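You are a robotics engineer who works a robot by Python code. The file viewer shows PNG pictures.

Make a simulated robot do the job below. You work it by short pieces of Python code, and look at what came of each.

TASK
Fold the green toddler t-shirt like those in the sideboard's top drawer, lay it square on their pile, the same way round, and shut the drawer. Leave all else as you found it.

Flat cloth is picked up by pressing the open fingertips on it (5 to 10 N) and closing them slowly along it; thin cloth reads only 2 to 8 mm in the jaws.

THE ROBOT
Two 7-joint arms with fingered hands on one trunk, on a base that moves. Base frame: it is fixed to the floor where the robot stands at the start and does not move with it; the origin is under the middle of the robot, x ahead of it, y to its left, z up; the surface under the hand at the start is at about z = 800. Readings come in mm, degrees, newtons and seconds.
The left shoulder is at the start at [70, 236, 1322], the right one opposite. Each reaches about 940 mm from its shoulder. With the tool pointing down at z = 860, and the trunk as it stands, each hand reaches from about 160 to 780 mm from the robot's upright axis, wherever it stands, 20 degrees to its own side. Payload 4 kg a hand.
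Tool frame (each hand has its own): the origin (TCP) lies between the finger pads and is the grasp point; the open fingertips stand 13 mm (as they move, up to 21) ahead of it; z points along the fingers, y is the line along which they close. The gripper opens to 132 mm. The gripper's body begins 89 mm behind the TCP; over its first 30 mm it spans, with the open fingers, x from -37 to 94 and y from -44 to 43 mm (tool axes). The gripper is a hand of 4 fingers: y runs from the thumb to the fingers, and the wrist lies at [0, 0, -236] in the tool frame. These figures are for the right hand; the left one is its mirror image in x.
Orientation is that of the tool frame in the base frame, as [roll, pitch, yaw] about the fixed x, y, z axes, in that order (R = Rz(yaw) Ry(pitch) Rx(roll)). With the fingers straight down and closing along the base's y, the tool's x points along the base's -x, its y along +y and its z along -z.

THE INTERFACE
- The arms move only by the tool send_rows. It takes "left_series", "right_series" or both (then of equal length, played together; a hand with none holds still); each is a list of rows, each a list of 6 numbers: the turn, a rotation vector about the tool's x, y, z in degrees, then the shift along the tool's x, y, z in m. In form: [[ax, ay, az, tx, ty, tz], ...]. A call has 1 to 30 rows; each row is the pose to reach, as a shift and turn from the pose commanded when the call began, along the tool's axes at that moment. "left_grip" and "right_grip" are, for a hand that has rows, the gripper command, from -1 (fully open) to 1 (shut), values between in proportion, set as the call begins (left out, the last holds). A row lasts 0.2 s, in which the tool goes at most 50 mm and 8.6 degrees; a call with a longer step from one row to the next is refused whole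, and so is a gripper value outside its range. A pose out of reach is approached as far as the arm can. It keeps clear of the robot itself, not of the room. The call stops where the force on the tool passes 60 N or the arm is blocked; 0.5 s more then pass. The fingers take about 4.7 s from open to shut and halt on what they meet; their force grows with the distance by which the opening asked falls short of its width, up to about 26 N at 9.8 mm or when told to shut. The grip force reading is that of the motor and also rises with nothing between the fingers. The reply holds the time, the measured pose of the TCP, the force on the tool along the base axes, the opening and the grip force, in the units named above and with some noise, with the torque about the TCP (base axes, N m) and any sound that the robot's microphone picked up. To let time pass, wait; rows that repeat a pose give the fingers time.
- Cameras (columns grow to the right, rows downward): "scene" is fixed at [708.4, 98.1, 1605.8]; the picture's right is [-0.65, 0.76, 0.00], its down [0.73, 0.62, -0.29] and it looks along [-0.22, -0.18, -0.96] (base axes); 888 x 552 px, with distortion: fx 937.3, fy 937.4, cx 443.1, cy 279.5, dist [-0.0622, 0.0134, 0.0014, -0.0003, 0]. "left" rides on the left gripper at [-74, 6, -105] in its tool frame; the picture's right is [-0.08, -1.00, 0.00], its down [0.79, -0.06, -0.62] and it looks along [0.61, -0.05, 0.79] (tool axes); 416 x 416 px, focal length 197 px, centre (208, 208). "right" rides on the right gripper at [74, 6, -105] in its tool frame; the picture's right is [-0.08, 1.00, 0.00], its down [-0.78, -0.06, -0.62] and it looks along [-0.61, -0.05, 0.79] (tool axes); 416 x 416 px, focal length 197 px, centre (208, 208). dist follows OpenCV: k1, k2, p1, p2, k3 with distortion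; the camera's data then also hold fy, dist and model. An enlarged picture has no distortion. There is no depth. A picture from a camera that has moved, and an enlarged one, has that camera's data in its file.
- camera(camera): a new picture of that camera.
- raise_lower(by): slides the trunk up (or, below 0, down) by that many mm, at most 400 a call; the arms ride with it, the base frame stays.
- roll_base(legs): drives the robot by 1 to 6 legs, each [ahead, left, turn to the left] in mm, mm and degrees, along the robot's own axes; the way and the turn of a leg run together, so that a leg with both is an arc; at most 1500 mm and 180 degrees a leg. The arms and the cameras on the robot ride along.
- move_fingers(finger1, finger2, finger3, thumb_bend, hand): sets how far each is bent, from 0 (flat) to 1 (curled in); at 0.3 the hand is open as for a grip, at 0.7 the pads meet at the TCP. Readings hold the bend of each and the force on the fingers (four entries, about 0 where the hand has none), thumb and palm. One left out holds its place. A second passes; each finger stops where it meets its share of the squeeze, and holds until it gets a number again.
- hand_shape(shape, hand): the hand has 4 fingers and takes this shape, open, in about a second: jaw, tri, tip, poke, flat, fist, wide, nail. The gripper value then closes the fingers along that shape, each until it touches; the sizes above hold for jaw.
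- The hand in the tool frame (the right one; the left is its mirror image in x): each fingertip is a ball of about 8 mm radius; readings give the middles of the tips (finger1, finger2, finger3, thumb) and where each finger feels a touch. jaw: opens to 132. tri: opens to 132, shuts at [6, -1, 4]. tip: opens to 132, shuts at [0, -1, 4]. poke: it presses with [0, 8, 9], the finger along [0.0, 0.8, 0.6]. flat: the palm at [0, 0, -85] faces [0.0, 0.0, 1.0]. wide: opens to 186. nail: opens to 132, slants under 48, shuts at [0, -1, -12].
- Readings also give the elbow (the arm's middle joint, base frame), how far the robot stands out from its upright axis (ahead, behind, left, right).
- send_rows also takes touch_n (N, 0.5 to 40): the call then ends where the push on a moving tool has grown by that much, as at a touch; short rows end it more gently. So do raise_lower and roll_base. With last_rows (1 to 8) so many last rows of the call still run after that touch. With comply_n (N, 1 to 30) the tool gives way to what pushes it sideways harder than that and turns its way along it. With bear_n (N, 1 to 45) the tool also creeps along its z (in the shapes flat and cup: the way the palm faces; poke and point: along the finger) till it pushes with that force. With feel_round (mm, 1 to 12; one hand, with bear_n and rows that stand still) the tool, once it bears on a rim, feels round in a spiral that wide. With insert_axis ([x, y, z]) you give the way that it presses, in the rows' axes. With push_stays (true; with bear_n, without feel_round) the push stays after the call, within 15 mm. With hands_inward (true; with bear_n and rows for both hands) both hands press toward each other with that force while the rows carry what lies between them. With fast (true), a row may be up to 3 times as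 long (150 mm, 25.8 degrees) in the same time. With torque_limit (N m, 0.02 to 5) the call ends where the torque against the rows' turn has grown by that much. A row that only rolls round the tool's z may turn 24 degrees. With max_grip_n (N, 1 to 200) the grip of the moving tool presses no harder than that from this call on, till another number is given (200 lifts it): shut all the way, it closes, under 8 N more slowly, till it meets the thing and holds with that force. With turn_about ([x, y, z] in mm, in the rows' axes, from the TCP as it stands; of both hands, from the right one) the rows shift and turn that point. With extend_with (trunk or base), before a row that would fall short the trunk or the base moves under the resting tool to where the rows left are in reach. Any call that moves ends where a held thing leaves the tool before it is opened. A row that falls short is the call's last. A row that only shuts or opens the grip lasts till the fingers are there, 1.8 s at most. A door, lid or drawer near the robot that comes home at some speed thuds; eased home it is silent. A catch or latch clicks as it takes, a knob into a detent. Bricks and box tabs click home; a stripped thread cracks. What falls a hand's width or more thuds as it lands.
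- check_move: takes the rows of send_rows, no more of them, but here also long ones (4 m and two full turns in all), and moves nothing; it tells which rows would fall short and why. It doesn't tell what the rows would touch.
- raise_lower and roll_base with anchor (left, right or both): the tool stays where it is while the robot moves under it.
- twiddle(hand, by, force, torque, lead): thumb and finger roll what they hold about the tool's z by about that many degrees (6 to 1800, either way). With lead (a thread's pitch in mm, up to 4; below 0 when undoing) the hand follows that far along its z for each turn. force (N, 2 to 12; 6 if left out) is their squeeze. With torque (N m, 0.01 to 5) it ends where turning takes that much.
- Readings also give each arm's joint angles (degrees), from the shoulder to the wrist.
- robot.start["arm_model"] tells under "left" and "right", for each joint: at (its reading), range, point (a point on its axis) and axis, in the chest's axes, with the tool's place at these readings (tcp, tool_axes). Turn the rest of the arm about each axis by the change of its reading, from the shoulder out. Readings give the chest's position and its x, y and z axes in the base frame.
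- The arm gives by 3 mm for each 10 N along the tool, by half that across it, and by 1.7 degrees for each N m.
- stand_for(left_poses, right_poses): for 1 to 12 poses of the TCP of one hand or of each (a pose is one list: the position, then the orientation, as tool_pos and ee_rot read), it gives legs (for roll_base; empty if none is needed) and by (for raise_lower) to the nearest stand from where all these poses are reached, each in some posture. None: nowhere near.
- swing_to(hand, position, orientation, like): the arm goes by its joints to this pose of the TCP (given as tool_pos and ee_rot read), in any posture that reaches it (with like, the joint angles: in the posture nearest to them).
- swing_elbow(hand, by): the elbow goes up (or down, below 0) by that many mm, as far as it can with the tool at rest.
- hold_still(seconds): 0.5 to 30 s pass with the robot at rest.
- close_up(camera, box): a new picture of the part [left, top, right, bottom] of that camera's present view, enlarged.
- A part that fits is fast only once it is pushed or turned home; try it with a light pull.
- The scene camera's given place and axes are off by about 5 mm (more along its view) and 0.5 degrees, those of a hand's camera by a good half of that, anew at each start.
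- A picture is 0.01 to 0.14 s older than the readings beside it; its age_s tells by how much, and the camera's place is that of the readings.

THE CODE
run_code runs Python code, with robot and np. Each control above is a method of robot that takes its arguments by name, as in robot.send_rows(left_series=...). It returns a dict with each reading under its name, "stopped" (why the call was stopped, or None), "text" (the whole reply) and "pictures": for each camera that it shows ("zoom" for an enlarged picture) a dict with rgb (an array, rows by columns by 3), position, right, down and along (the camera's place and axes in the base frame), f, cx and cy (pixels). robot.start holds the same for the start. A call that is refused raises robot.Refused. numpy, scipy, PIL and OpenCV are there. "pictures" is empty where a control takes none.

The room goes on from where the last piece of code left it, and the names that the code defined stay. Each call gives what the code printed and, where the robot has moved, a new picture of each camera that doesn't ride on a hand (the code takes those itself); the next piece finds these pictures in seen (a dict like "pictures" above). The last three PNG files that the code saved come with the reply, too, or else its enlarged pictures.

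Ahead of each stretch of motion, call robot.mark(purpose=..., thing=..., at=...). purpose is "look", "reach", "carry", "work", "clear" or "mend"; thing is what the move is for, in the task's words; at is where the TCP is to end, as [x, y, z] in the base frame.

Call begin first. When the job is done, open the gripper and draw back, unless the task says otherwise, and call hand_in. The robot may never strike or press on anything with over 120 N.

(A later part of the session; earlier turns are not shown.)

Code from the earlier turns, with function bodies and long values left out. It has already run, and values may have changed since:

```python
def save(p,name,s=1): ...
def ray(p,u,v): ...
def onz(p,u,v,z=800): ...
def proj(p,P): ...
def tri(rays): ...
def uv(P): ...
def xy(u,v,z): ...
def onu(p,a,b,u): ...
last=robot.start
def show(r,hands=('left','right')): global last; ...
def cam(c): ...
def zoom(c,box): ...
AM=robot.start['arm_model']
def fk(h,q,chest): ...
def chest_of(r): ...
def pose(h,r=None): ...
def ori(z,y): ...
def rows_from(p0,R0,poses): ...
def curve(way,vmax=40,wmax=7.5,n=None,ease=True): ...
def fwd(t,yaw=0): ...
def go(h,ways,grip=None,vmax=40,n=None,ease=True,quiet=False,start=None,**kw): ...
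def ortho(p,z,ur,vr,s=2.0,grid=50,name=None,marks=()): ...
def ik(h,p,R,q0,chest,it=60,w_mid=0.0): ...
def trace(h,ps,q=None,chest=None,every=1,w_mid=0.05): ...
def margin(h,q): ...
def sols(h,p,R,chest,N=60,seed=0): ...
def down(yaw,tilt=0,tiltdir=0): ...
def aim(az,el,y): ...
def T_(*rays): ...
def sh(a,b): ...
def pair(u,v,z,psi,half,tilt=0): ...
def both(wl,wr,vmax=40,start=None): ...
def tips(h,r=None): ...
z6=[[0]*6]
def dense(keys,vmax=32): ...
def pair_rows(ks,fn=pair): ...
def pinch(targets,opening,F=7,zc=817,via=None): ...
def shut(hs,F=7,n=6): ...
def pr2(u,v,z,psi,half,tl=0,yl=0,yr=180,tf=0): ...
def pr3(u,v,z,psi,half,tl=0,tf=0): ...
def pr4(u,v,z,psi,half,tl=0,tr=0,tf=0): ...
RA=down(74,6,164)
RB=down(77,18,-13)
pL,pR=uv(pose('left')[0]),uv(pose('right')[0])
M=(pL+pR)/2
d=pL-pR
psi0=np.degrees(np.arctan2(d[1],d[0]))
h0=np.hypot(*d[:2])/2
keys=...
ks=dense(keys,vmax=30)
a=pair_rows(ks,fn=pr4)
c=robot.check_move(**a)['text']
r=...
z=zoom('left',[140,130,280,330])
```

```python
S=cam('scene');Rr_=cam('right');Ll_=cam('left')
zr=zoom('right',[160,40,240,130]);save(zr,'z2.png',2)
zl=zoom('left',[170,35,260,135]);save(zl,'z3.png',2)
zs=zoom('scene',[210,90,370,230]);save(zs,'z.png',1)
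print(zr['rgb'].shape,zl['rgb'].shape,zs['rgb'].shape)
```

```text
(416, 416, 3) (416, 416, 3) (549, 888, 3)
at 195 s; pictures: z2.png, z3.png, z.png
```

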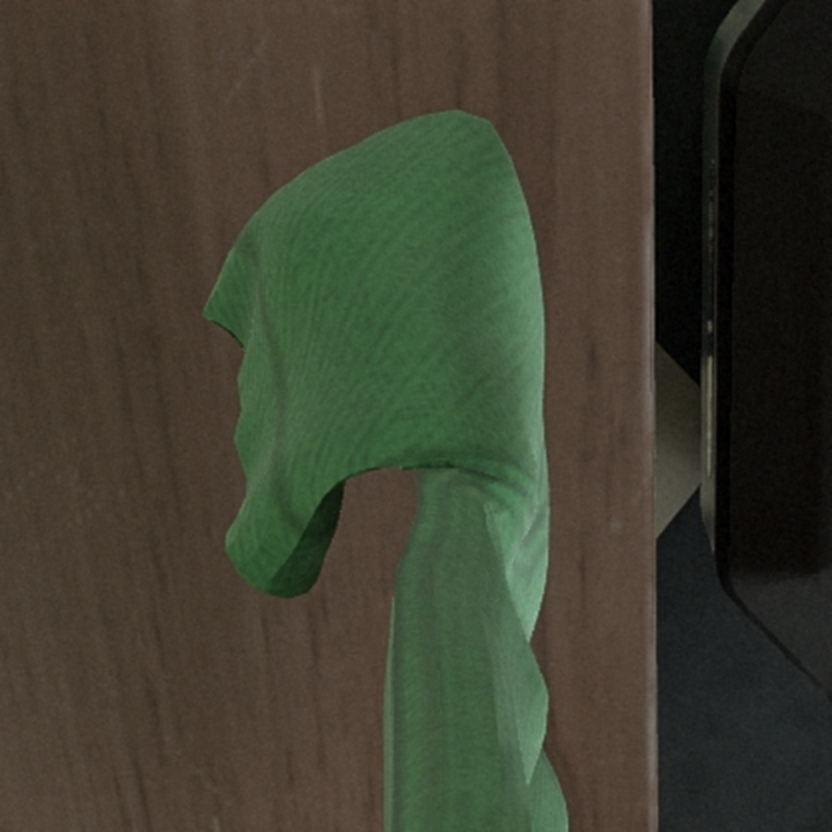

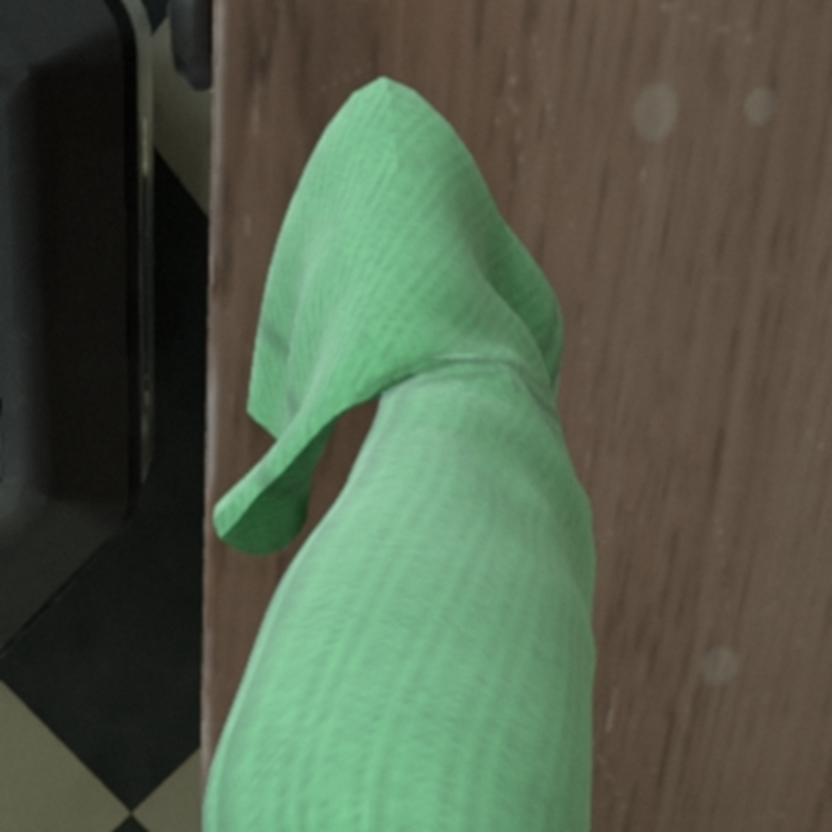

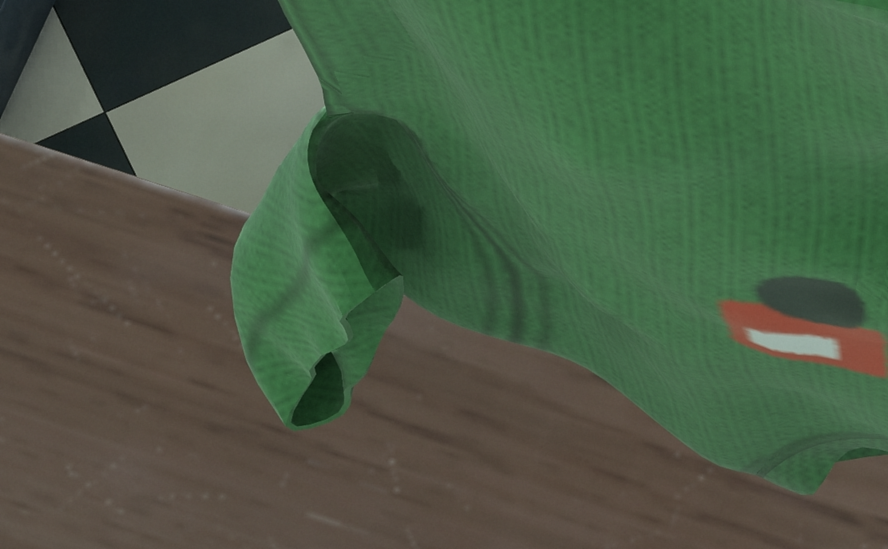

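```python
print('cuff outer',T_(ray(zs,292,428),ray(zr,102.5,158.5)))
print('cuff inner',T_(ray(zs,400,280),ray(zr,135,290)))
print('pit',T_(ray(zs,330,108),ray(zr,225,235)))
print('outer bulge',T_(ray(zs,236,260),ray(zr,228,56)))
for n,q in dict(neckB=(398,208),neckA=(432,240),shoulderA=(525,282),sleeveA=(580,243),pitA=(556,190),shB=(300,180)).items():
    print(n,[uv(onu(S,*q,u)).round().tolist() for u in (430,450,470)])
```

```text
cuff outer (array([ 484.8, -401.6,  908.7]), array([0.6, 0.6]))
cuff inner (array([ 470.9, -374.5,  969.9]), array([3.1, 3.1]))
pit (array([ 445. , -392.5,  985.4]), array([0.8, 0.8]))
outer bulge (array([ 445.2, -427.9,  896.1]), array([5., 5.]))
neckB [[430.0, -299.0, 840.0], [450.0, -289.0, 897.0], [470.0, -279.0, 955.0]]
neckA [[430.0, -268.0, 783.0], [450.0, -261.0, 845.0], [470.0, -253.0, 907.0]]
shoulderA [[430.0, -175.0, 747.0], [450.0, -174.0, 812.0], [470.0, -174.0, 877.0]]
sleeveA [[430.0, -141.0, 894.0], [450.0, -143.0, 948.0], [470.0, -145.0, 1001.0]]
pitA [[430.0, -172.0, 982.0], [450.0, -172.0, 1029.0], [470.0, -171.0, 1076.0]]
shB [[430.0, -392.0, 831.0], [450.0, -375.0, 890.0], [470.0, -358.0, 948.0]]
at 195 s; pictures: none, as the robot has not moved
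```

```python
def cur_key(tl,tr):
    pL,pR=uv(pose('left')[0]),uv(pose('right')[0]);M=(pL+pR)/2;d=pL-pR
    return (M[0],M[1],M[2],np.degrees(np.arctan2(d[1],d[0])),np.hypot(*d[:2])/2,tl,tr)
k0=cur_key(4,4);print(k0)
for keys in ([k0,(385,-340,1165,90,86,4,4),(372,-385,1115,90,87,4,4),(440,-395,1085,90,87,4,4),(475,-385,1058,90,87,4,4)],
             [k0,(385,-340,1165,90,86,4,4),(372,-385,1115,90,87,4,4),(440,-395,1085,90,87,4,4),(475,-385,1058,90,87,4,4),(530,-300,1010,90,87,4,4),(720,-285,845,90,87,4,4),(755,-285,824,90,87,4,4)]):
    ks=dense(keys,vmax=30 if len(keys)<6 else 40)
    a=pair_rows(ks,fn=pr4);c=robot.check_move(**a)['text'];print(c[:700],len(ks))
```

```text
(np.float64(439.77314759209696), np.float64(-284.7444883697306), np.float64(1171.35), np.float64(91.132913498401), np.float64(83.634711693172), 4, 4)
right hand would fall short: row 5, 6, 7 (row 5: joint 4, 5 at its end (1 is at the shoulder); short by 12.0 mm and 0.0 degrees; another posture of the arm reaches the last pose; with extend_with the robot looks for a place from which the rows are in reach)
left fingertips at the last pose, as now bent (base frame): [[470.0, -113.0, 1054.0], [548.0, -107.0, 1053.0], [478.0, -159.0, 1060.0], [564.0, -101.0, 1055.0]]
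right fingertips at the last pose, as now bent (base frame): [[550.0, -316.0, 1054.0], [609.0, -268.0, 1053.0], [534.0, -272.0, 1057.0], [626.0, -261.0, 1055.0]] 11
right hand would fall short: row 4, 5 (row 4: joint 4, 5 at its end (1 is at the shoulder); short by 14.0 mm and 0.0 degrees; another posture of the arm reaches the last pose; with extend_with the robot looks for a place from which the rows are in reach)
left fingertips at the last pose, as now bent (base frame): [[693.0, 82.0, 819.0], [772.0, 87.0, 818.0], [702.0, 36.0, 825.0], [788.0, 94.0, 820.0]]
right fingertips at the last pose, as now bent (base frame): [[774.0, -121.0, 820.0], [833.0, -73.0, 818.0], [759.0, -78.0, 822.0], [850.0, -67.0, 820.0]] 19
at 195 s; pictures: scene
```

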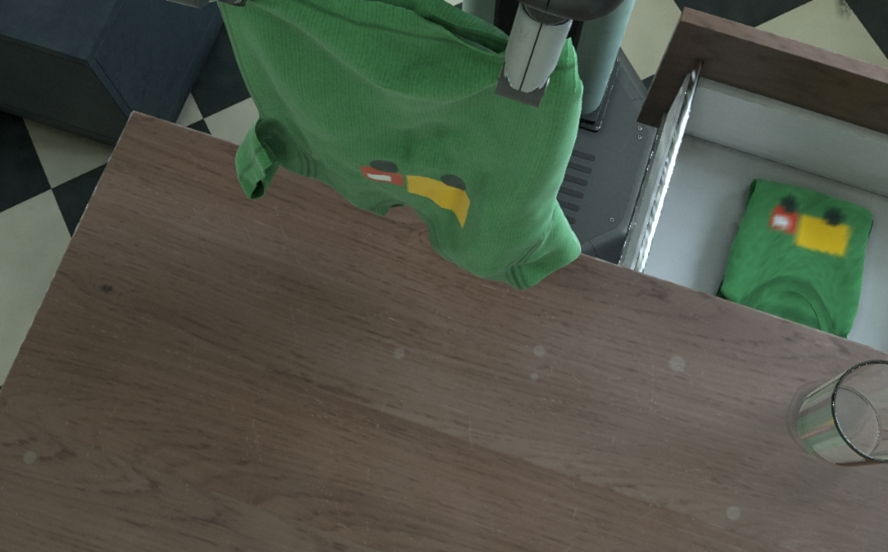

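```python
k0=cur_key(4,4)+(0,)
keys=[k0,(388,-335,1165,90,86,4,4,-7),(376,-375,1118,90,87,4,4,-10),(440,-388,1090,90,87,4,4,-4),(470,-385,1066,90,87,4,4,0)]
ks=dense(keys,vmax=18)
a=pair_rows(ks,fn=pr4);c=robot.check_move(**a)['text'];print(c[:300],len(ks))
if c.startswith('every'):
    robot.mark(purpose='mend',thing='green t-shirt: lay it out face down',at=xy(470,-298,1066).tolist())
    r=robot.send_rows(**a);show(r)
    save(cam('left'),'l.png',2);save(cam('right'),'r.png',2)
```

```text
every row is in reach
left fingertips at the last pose, as now bent (base frame): [[465.0, -115.0, 1062.0], [543.0, -109.0, 1061.0], [473.0, -160.0, 1068.0], [559.0, -103.0, 1063.0]]
right fingertips at the last pose, as now bent (base frame): [[546.0, -317.0, 1062.0], [604.0, -270.0, 1061.0], [530. 16
t 199.7 stopped None base [152.8, -226.7, 21.3] chest z 1265.9
left uvz [ 468.9 -299.8 1066.3] rot [179.5  -4.1 -68.8] F(uvz) [-0.  -0.3 -0.1] open 1.8 grip 25.9 q [ 124.1   10.8 -105.6  114.4  -63.2   26.    16.3] elb [ 425.3    3.1 1454. ]
right uvz [ 470.4 -471.4 1066.5] rot [180.    4.  -68.8] F(uvz) [ 0.2 -0.7 -0.1] open 0.0 grip 11.7 q [ 134.3   47.3 -120.4  131.4  -69.7   24.6   -8.6] elb [ 325.4 -740.  1432.9]
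at 200 s; pictures: scene, l.png, r.png
```

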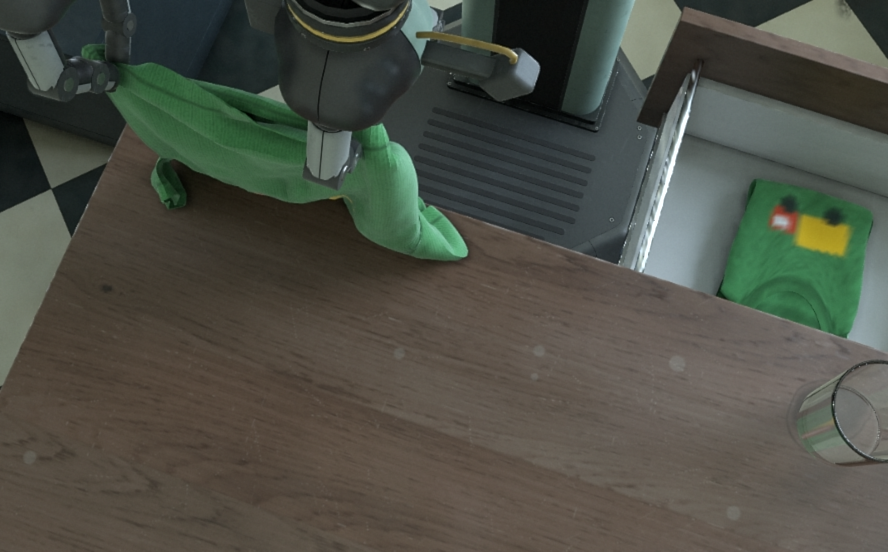

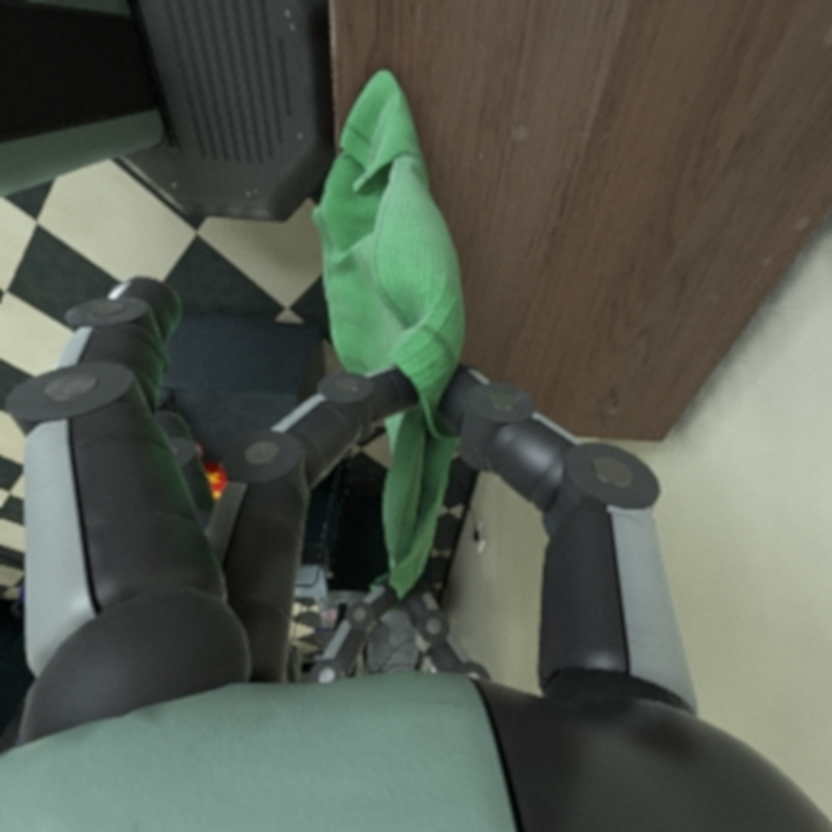

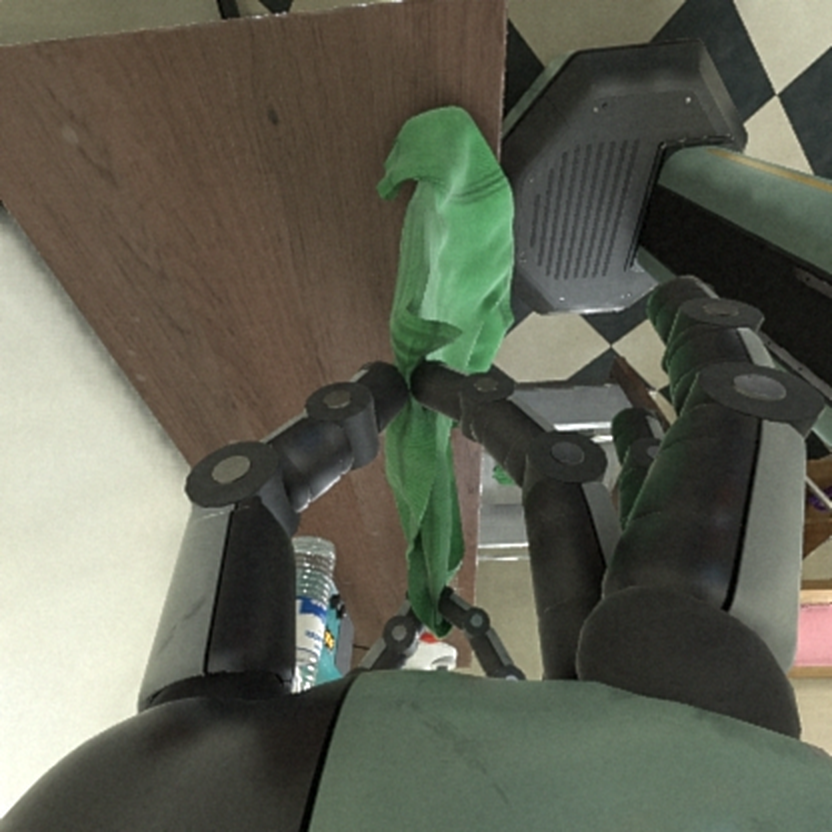

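```python
k0=cur_key(4,4)+(0,)
keys=[k0,(474,-355,1052,90,87,4,4,0),(480,-290,1040,90,87,4,4,0),(492,-265,1032,90,87,4,4,0)]
ks=dense(keys,vmax=18)
a=pair_rows(ks,fn=pr4);c=robot.check_move(**a)['text'];print(c[:100],len(ks))
if c.startswith('every'):
    robot.mark(purpose='mend',thing='green t-shirt: lay it out face down',at=xy(492,-178,1032).tolist())
    r=robot.send_rows(**a);show(r)
    save(cam('left'),'l.png',2);save(cam('right'),'r.png',2)
```

```text
every row is in reach
left fingertips at the last pose, as now bent (base frame): [[442.0, 7.0, 1027 10
t 202.8 stopped None base [152.8, -226.7, 21.3] chest z 1265.9
left uvz [ 491.9 -176.6 1032.3] rot [-179.8   -4.1  -68.4] F(uvz) [ 0.  -0.5 -0.1] open 1.8 grip 26.1 q [ 124.4   28.5 -115.5  123.7  -62.5   19.9    4.5] elb [ 404.3  108.1 1435.2]
right uvz [ 492.  -352.1 1032.8] rot [-180.     4.   -68.3] F(uvz) [ 0.  -0.8  0.1] open 0.0 grip 11.6 q [ 124.    27.2 -114.9  122.8  -62.6   20.3    4.3] elb [ 405.4 -637.  1435. ]
at 203 s; pictures: scene, l.png, r.png
```

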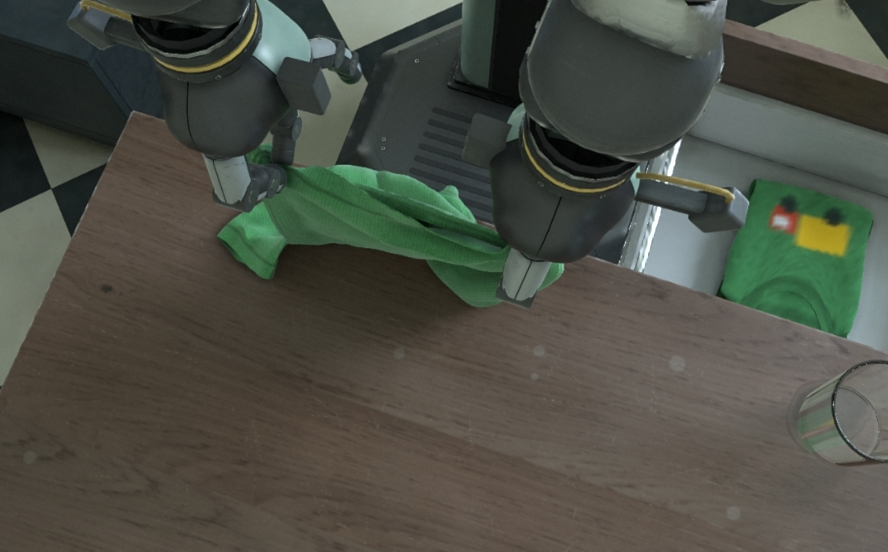

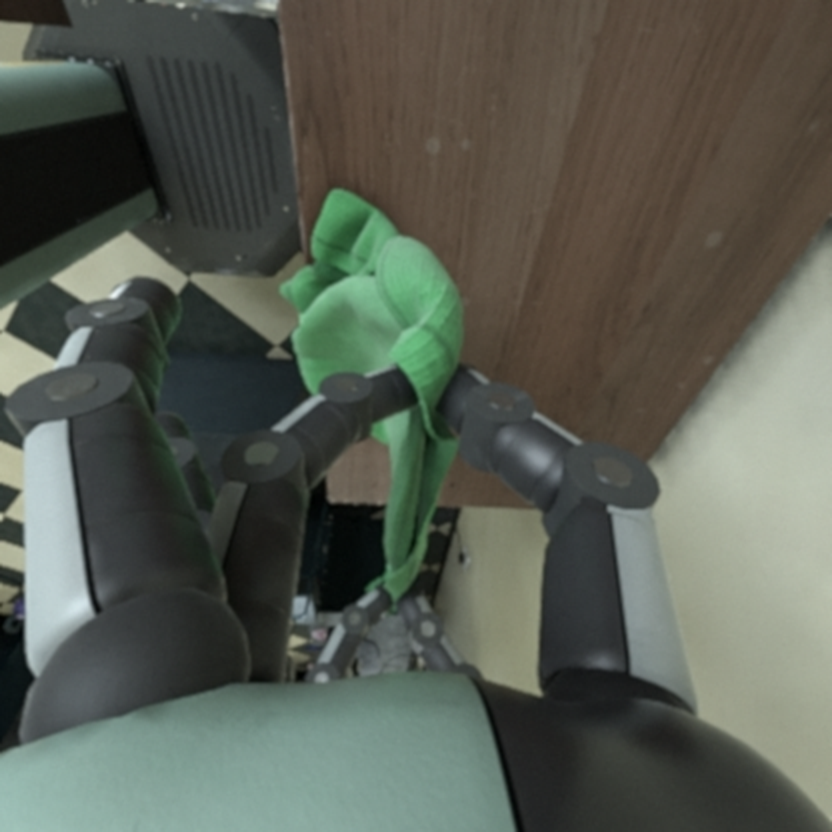

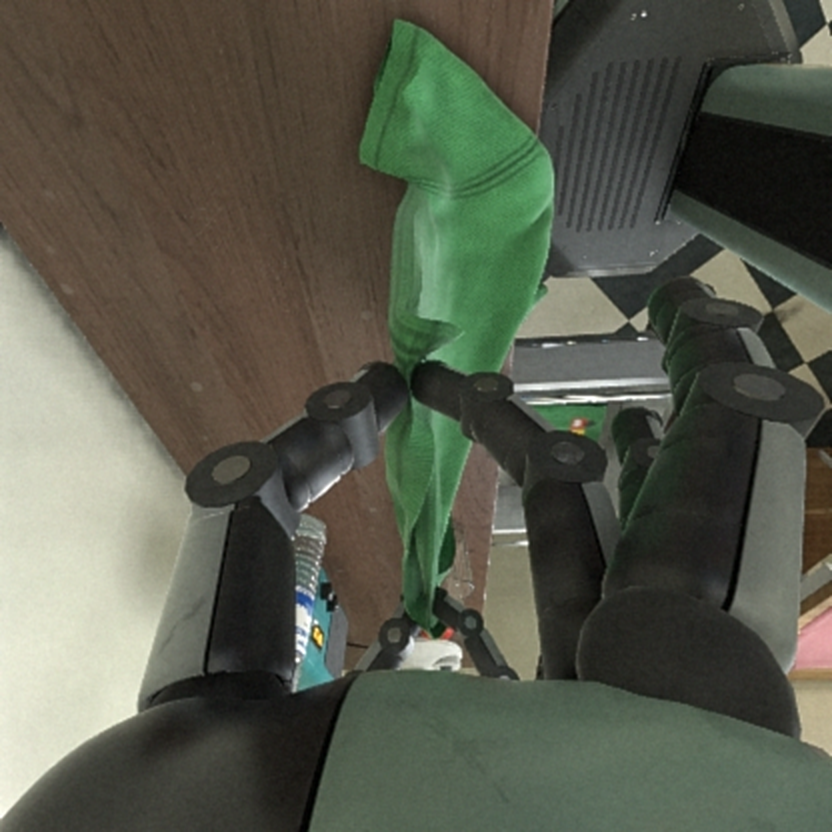

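```python
k0=cur_key(4,4)+(0,)
keys=[k0,(570,-280,1012,90,87,4,4,2),(705,-292,878,90,87,4,4,4),(752,-292,832,90,87,4,4,4)]
ks=dense(keys,vmax=24)
a=pair_rows(ks,fn=pr4);c=robot.check_move(**a)['text'];print(c[:100],len(ks))
if c.startswith('every'):
    robot.mark(purpose='mend',thing='green t-shirt: lay it out face down',at=xy(752,-205,832).tolist())
    r=robot.send_rows(**a);show(r)
    pl=cam('left');pr_=cam('right');save(pl,'l.png',2);save(pr_,'r.png',2)
    ortho(cam('scene'),803,(380,800),(-560,-20),s=1.7,name='o.png')
```

```text
every row is in reach
left fingertips at the last pose, as now bent (base frame): [[695.0, 76.0, 822 17
t 208.0 stopped None base [152.8, -226.7, 21.2] chest z 1266.0
left uvz [ 752.2 -205.   832. ] rot [-175.9   -3.9  -68.7] F(uvz) [ 0.2 -0.5 -0.1] open 1.8 grip 25.4 q [  89.8   -0.2 -126.3   45.   -56.1   23.4  -35.9] elb [ 480.5  -59.4 1245.8]
right uvz [ 751.6 -379.7  831.7] rot [-175.8    3.8  -68.2] F(uvz) [ 0.2 -0.4 -0.2] open 0.0 grip 11.2 q [  90.8    6.6 -125.2   50.5  -55.7   21.1  -38.8] elb [ 480.  -518.  1252.8]
at 208 s; pictures: scene, l.png, r.png, o.png
```

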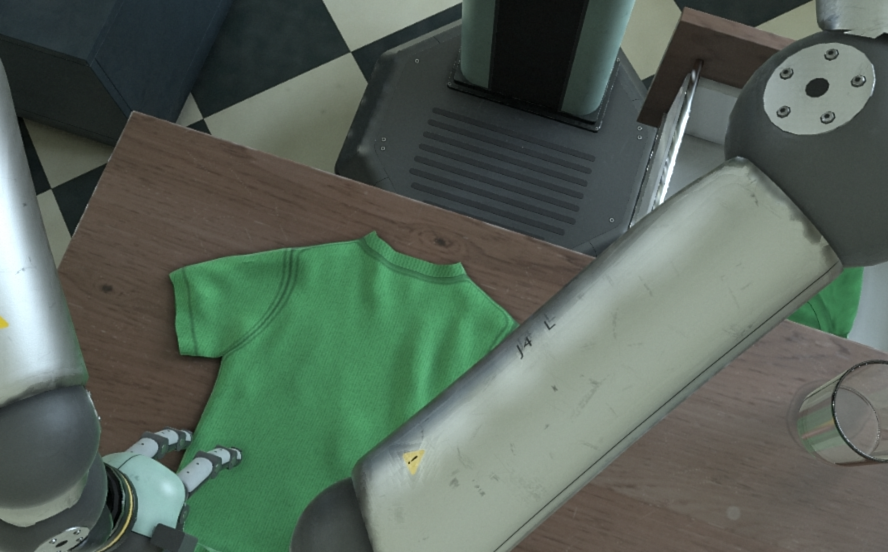

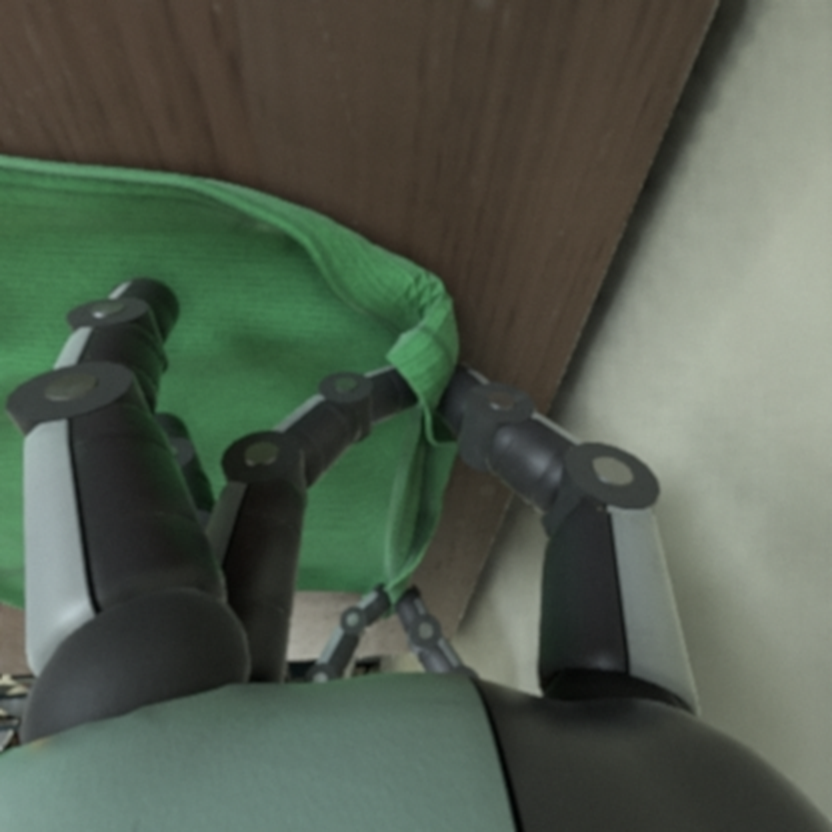

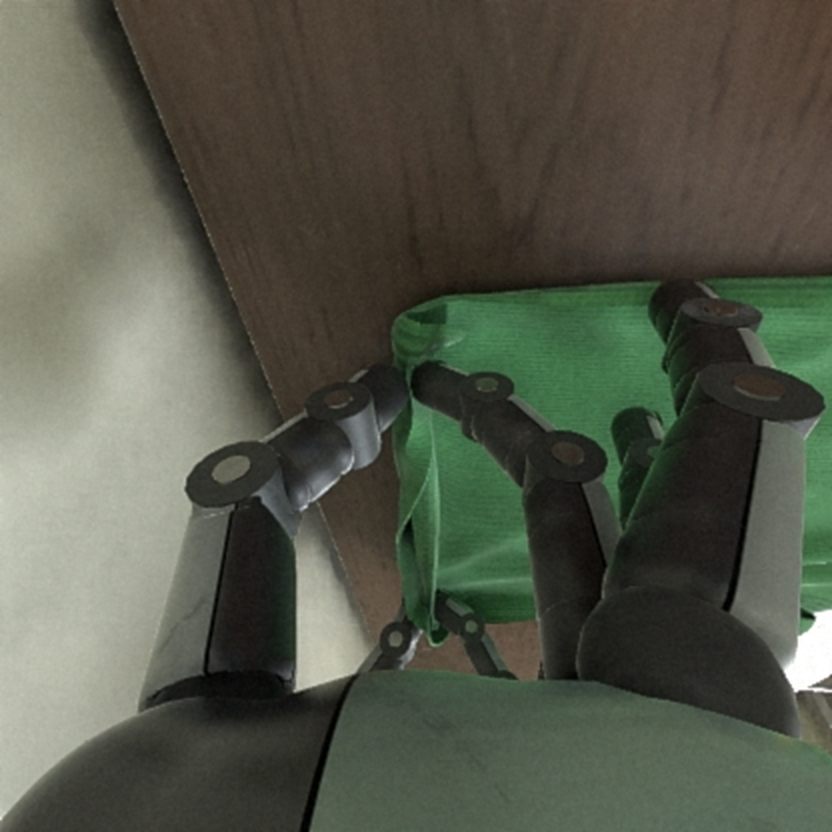

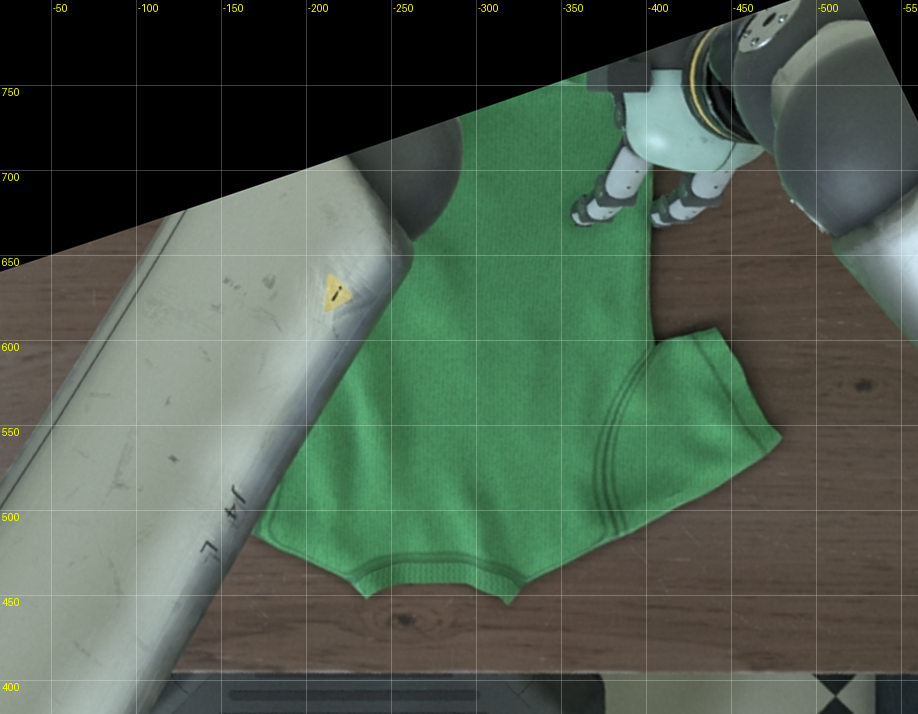

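```python
z=zoom('right',[330,250,416,336]);save(z,'z.png',2)
z=zoom('left',[0,40,200,240]);save(z,'z2.png',2)
ortho(cam('left'),803,(500,830),(-420,-60),s=2.2,name='o.png')
```

```text
at 208 s; pictures: z.png, z2.png, o.png
```

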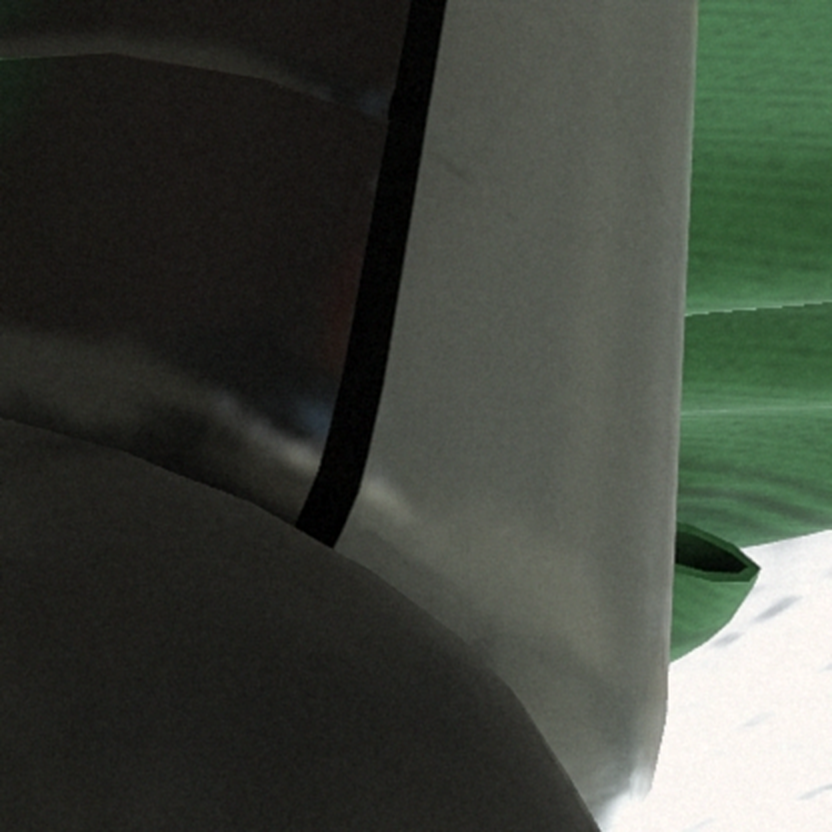

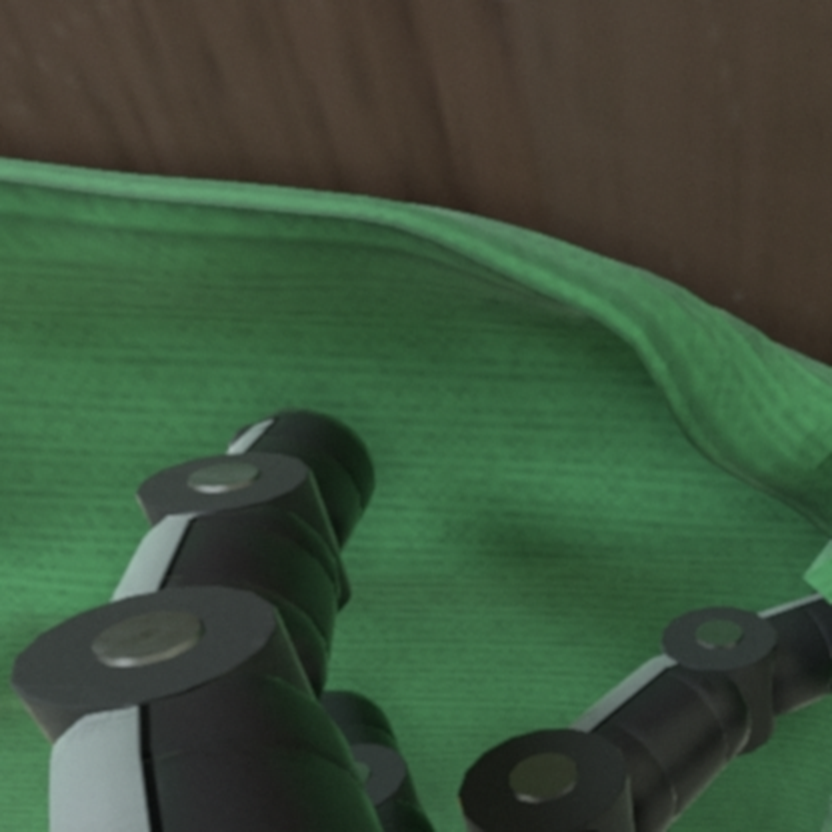

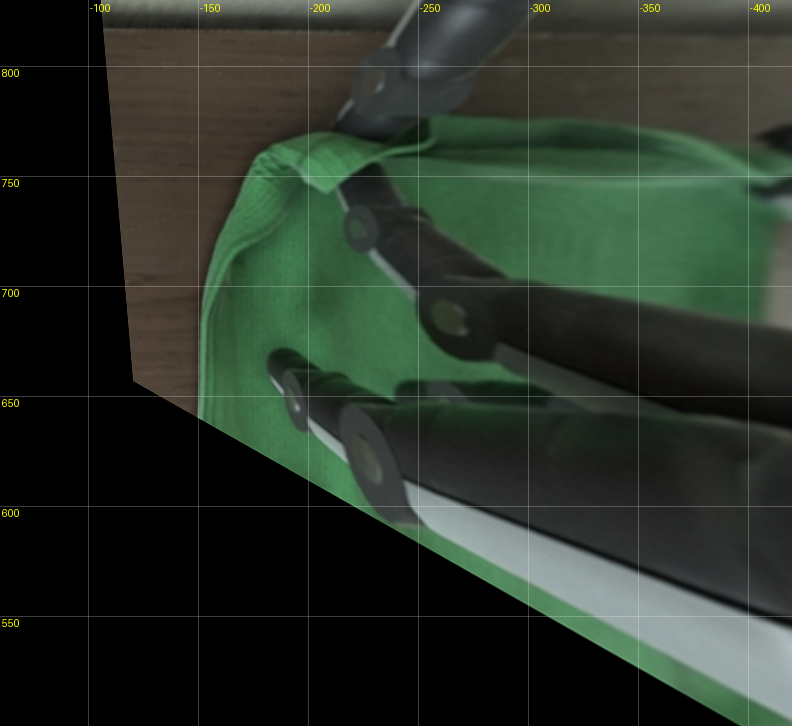

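```python
p=cam('right');P0,R0=pose('right')
def ontool(p,a,b,x,P0,R0):
    o,d=ray(p,a,b);o=R0.T@(o-P0);d=R0.T@d;return (o+d*(x-o[0])/d[0]).round(1)
for n,q in dict(tip=(385,380),j1=(342,400),j2=(230,472),j2out=(186,485),base=(140,700),f1=(487,385),f2=(567,452),f2out=(606,460)).items():
    print(n,[ontool(p,q[0]/2,q[1]/2,x,P0,R0) for x in (8,11)])
P,T,pts,ax=fk('left',last['left_joint angles'],chest_of(last));print(uv(pts[1]),uv(pts[3]),uv(pts[5]))
P,T,pts,ax=fk('right',last['right_joint angles'],chest_of(last));print(uv(pts[1]),uv(pts[3]),uv(pts[5]))
print(AM['left']['range'],AM['right']['range'])
```

```text
tip [array([ 8. , -9.8, -2.3]), array([11. , -9.1, -7. ])]
j1 [array([  8. , -22. , -11.6]), array([ 11. , -20.7, -15.9])]
j2 [array([  8. , -45.3, -39. ]), array([ 11. , -43. , -42.1])]
j2out [array([  8. , -54.7, -42.6]), array([ 11. , -51.9, -45.5])]
base [array([  8. , -41.1, -85.8]), array([ 11. , -39. , -86.7])]
f1 [array([ 8. , 20.9, -8.6]), array([ 11. ,  20.2, -13.1])]
f2 [array([  8. ,  35.3, -38.5]), array([ 11. ,  33.9, -41.6])]
f2out [array([  8. ,  43. , -41.8]), array([ 11. ,  41.3, -44.7])]
[ 133.6  -31.  1266.1] [ 480.7  -58.4 1245.9] [ 730.4 -188.2 1069.9]
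[ 132.4 -502.  1266.3] [ 480.6 -517.4 1252.8] [ 729.7 -394.7 1070.1]
[[-66.0, 170.0], [-23.0, 147.0], [-147.0, 147.0], [2.0, 144.0], [-84.0, 84.0], [-115.0, 115.0], [-172.0, 172.0]] [[-66.0, 170.0], [-23.0, 147.0], [-147.0, 147.0], [2.0, 144.0], [-84.0, 84.0], [-115.0, 115.0], [-172.0, 172.0]]
at 208 s; pictures: none, as the robot has not moved
```

```python
k0=cur_key(4,4)+(4,)
ks=dense([k0,(759,-292,825,90,88,4,4,3)],vmax=20)
a=pair_rows(ks,fn=pr4)
robot.mark(purpose='mend',thing='green t-shirt: lay it out face down',at=xy(759,-204,825).tolist())
r=robot.send_rows(**a);show(r)
robot.mark(purpose='clear',thing='green t-shirt',at=xy(560,-60,980).tolist())
r=robot.send_rows(left_series=z6*3,right_series=z6*3,left_grip=1-24/66,right_grip=1-24/66);show(r)
wl=[(xy(755,-202,880),down(180,8,0)),(xy(660,-130,960),down(180,6,0)),(xy(520,-60,985),down(180))]
wr=[(xy(755,-383,880),down(180,8,0)),(xy(690,-420,950),down(180,6,0)),(xy(620,-470,975),down(180))]
a=both(wl,wr,vmax=35);c=robot.check_move(**a)['text'];print(c[:100])
if c.startswith('every'):
    r=robot.send_rows(**a);show(r)
    S=cam('scene');ortho(S,803,(380,830),(-560,-20),s=1.7,name='o.png')
    pl=cam('left');pr_=cam('right');save(pl,'l.png',2);save(pr_,'r.png',2)
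```

```text
t 210.1 stopped None base [152.8, -226.7, 21.2] chest z 1266.0
left uvz [ 759.1 -204.9  825.4] rot [-177.    -4.2  -69.3] F(uvz) [-0.1 -0.5  0. ] open 1.8 grip 26.6 q [  87.8   -3.6 -129.4   37.2  -55.8   28.9  -38.6] elb [ 477.2  -78.6 1232.9]
right uvz [ 759.2 -380.6  823.9] rot [-177.1    4.   -68.6] F(uvz) [ 0.2 -0.2 -0.2] open 0.0 grip 11.9 q [  88.8    3.2 -127.5   42.8  -55.9   26.   -41. ] elb [ 479.4 -498.2 1239.8]
t 211.8 stopped None base [152.8, -226.7, 21.2] chest z 1266.0
left uvz [ 759.1 -204.5  825.2] rot [-177.    -4.2  -69.2] F(uvz) [ 0.1 -0.   0.2] open 25.4 grip 0.1 q [  87.8   -3.5 -129.4   37.2  -55.8   28.9  -38.6] elb [ 477.2  -78.6 1232.9]
right uvz [ 758.3 -380.4  823.8] rot [-177.1    4.   -68.6] F(uvz) [ 0.2 -0.7 -0.2] open 25.0 grip 0.1 q [  88.9    3.4 -127.3   43.2  -55.9   25.7  -40.9] elb [ 479.7 -499.6 1241.1]
every row is in reach
left fingertips at the last pose, as now bent (base frame): [[402.0, 116.0, 99
t 215.6 stopped None base [152.8, -226.7, 21.3] chest z 1265.8
left uvz [518.9 -61.6 985.1] rot [-179.8    0.4  -68.4] F(uvz) [ 0.1 -0.3  0.1] open 25.4 grip 0.2 q [ 118.2   41.6 -119.6  121.3  -71.    12.1  -13.3] elb [ 386.2  177.2 1384.1]
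right uvz [ 619.6 -470.2  976.3] rot [-179.9    0.   -68.5] F(uvz) [ 0.4 -0.5  0.2] open 25.0 grip 0.0 q [ 112.    32.8 -118.8   97.   -71.3   15.9  -28.1] elb [ 421.1 -668.9 1367. ]
at 216 s; pictures: scene, o.png, l.png, r.png
```

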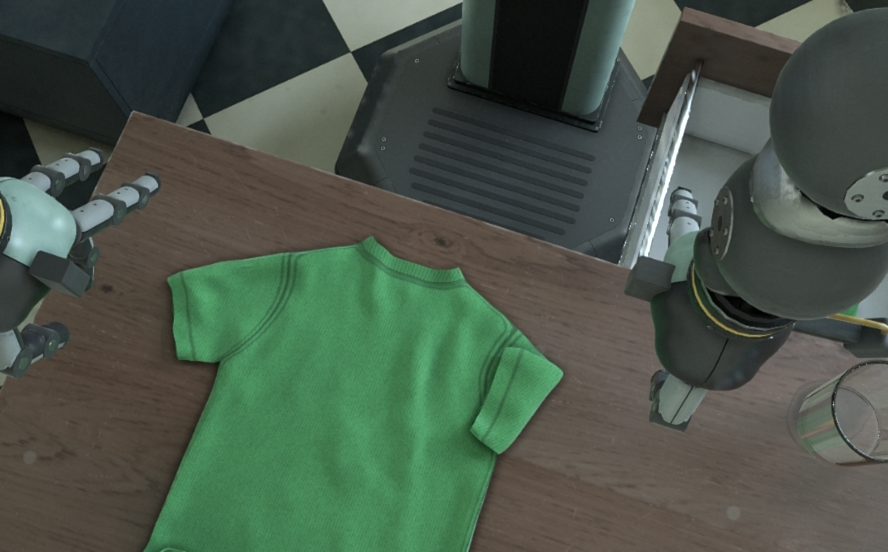

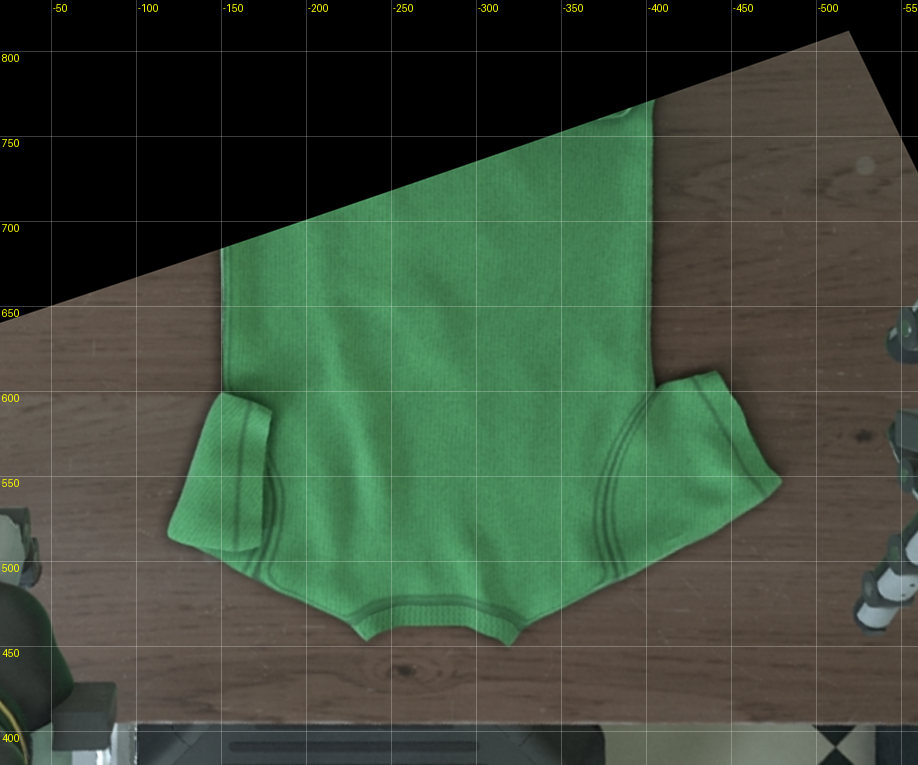

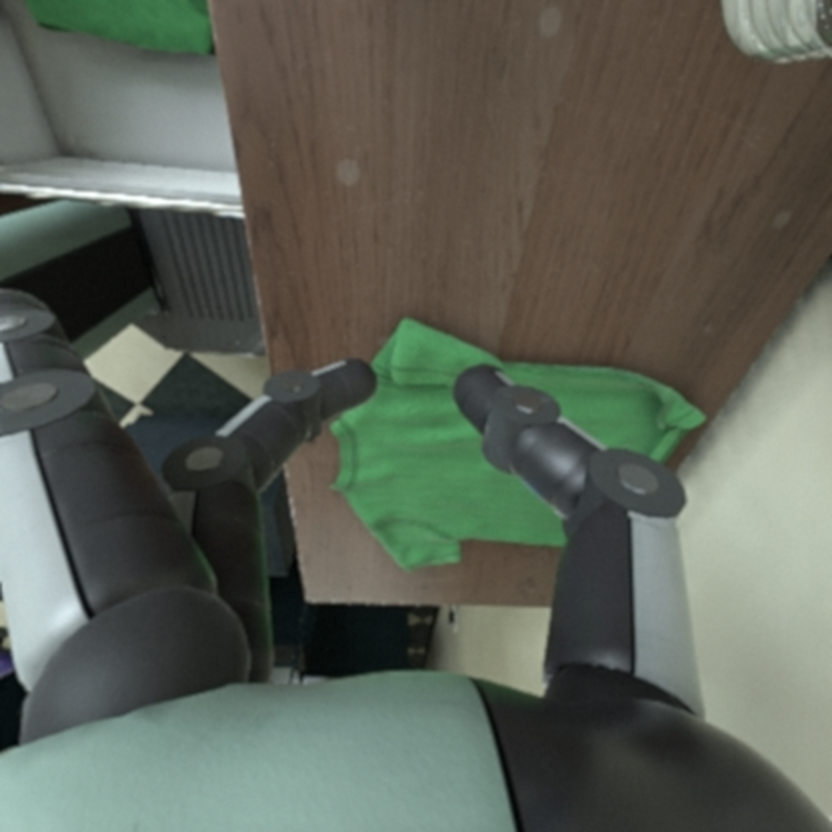

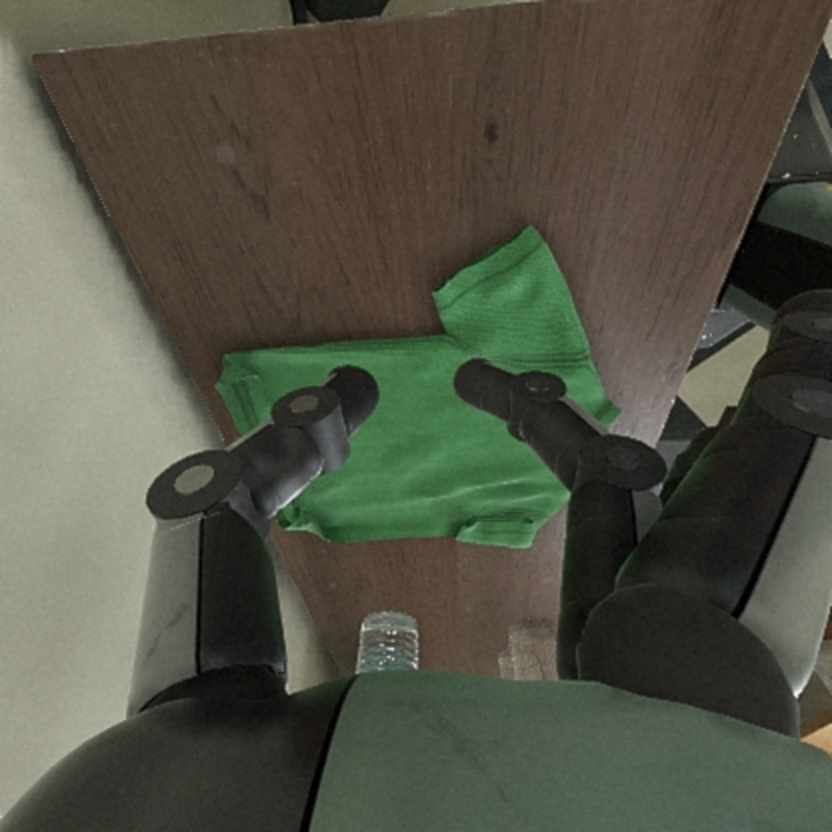

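```python
z1=zoom('right',[95,165,185,275]);save(z1,'z.png',2)
z2=zoom('left',[290,170,370,250]);save(z2,'z2.png',2)
z3=zoom('scene',[440,300,600,470]);save(z3,'z3.png',1)
```

```text
at 216 s; pictures: z.png, z2.png, z3.png
```

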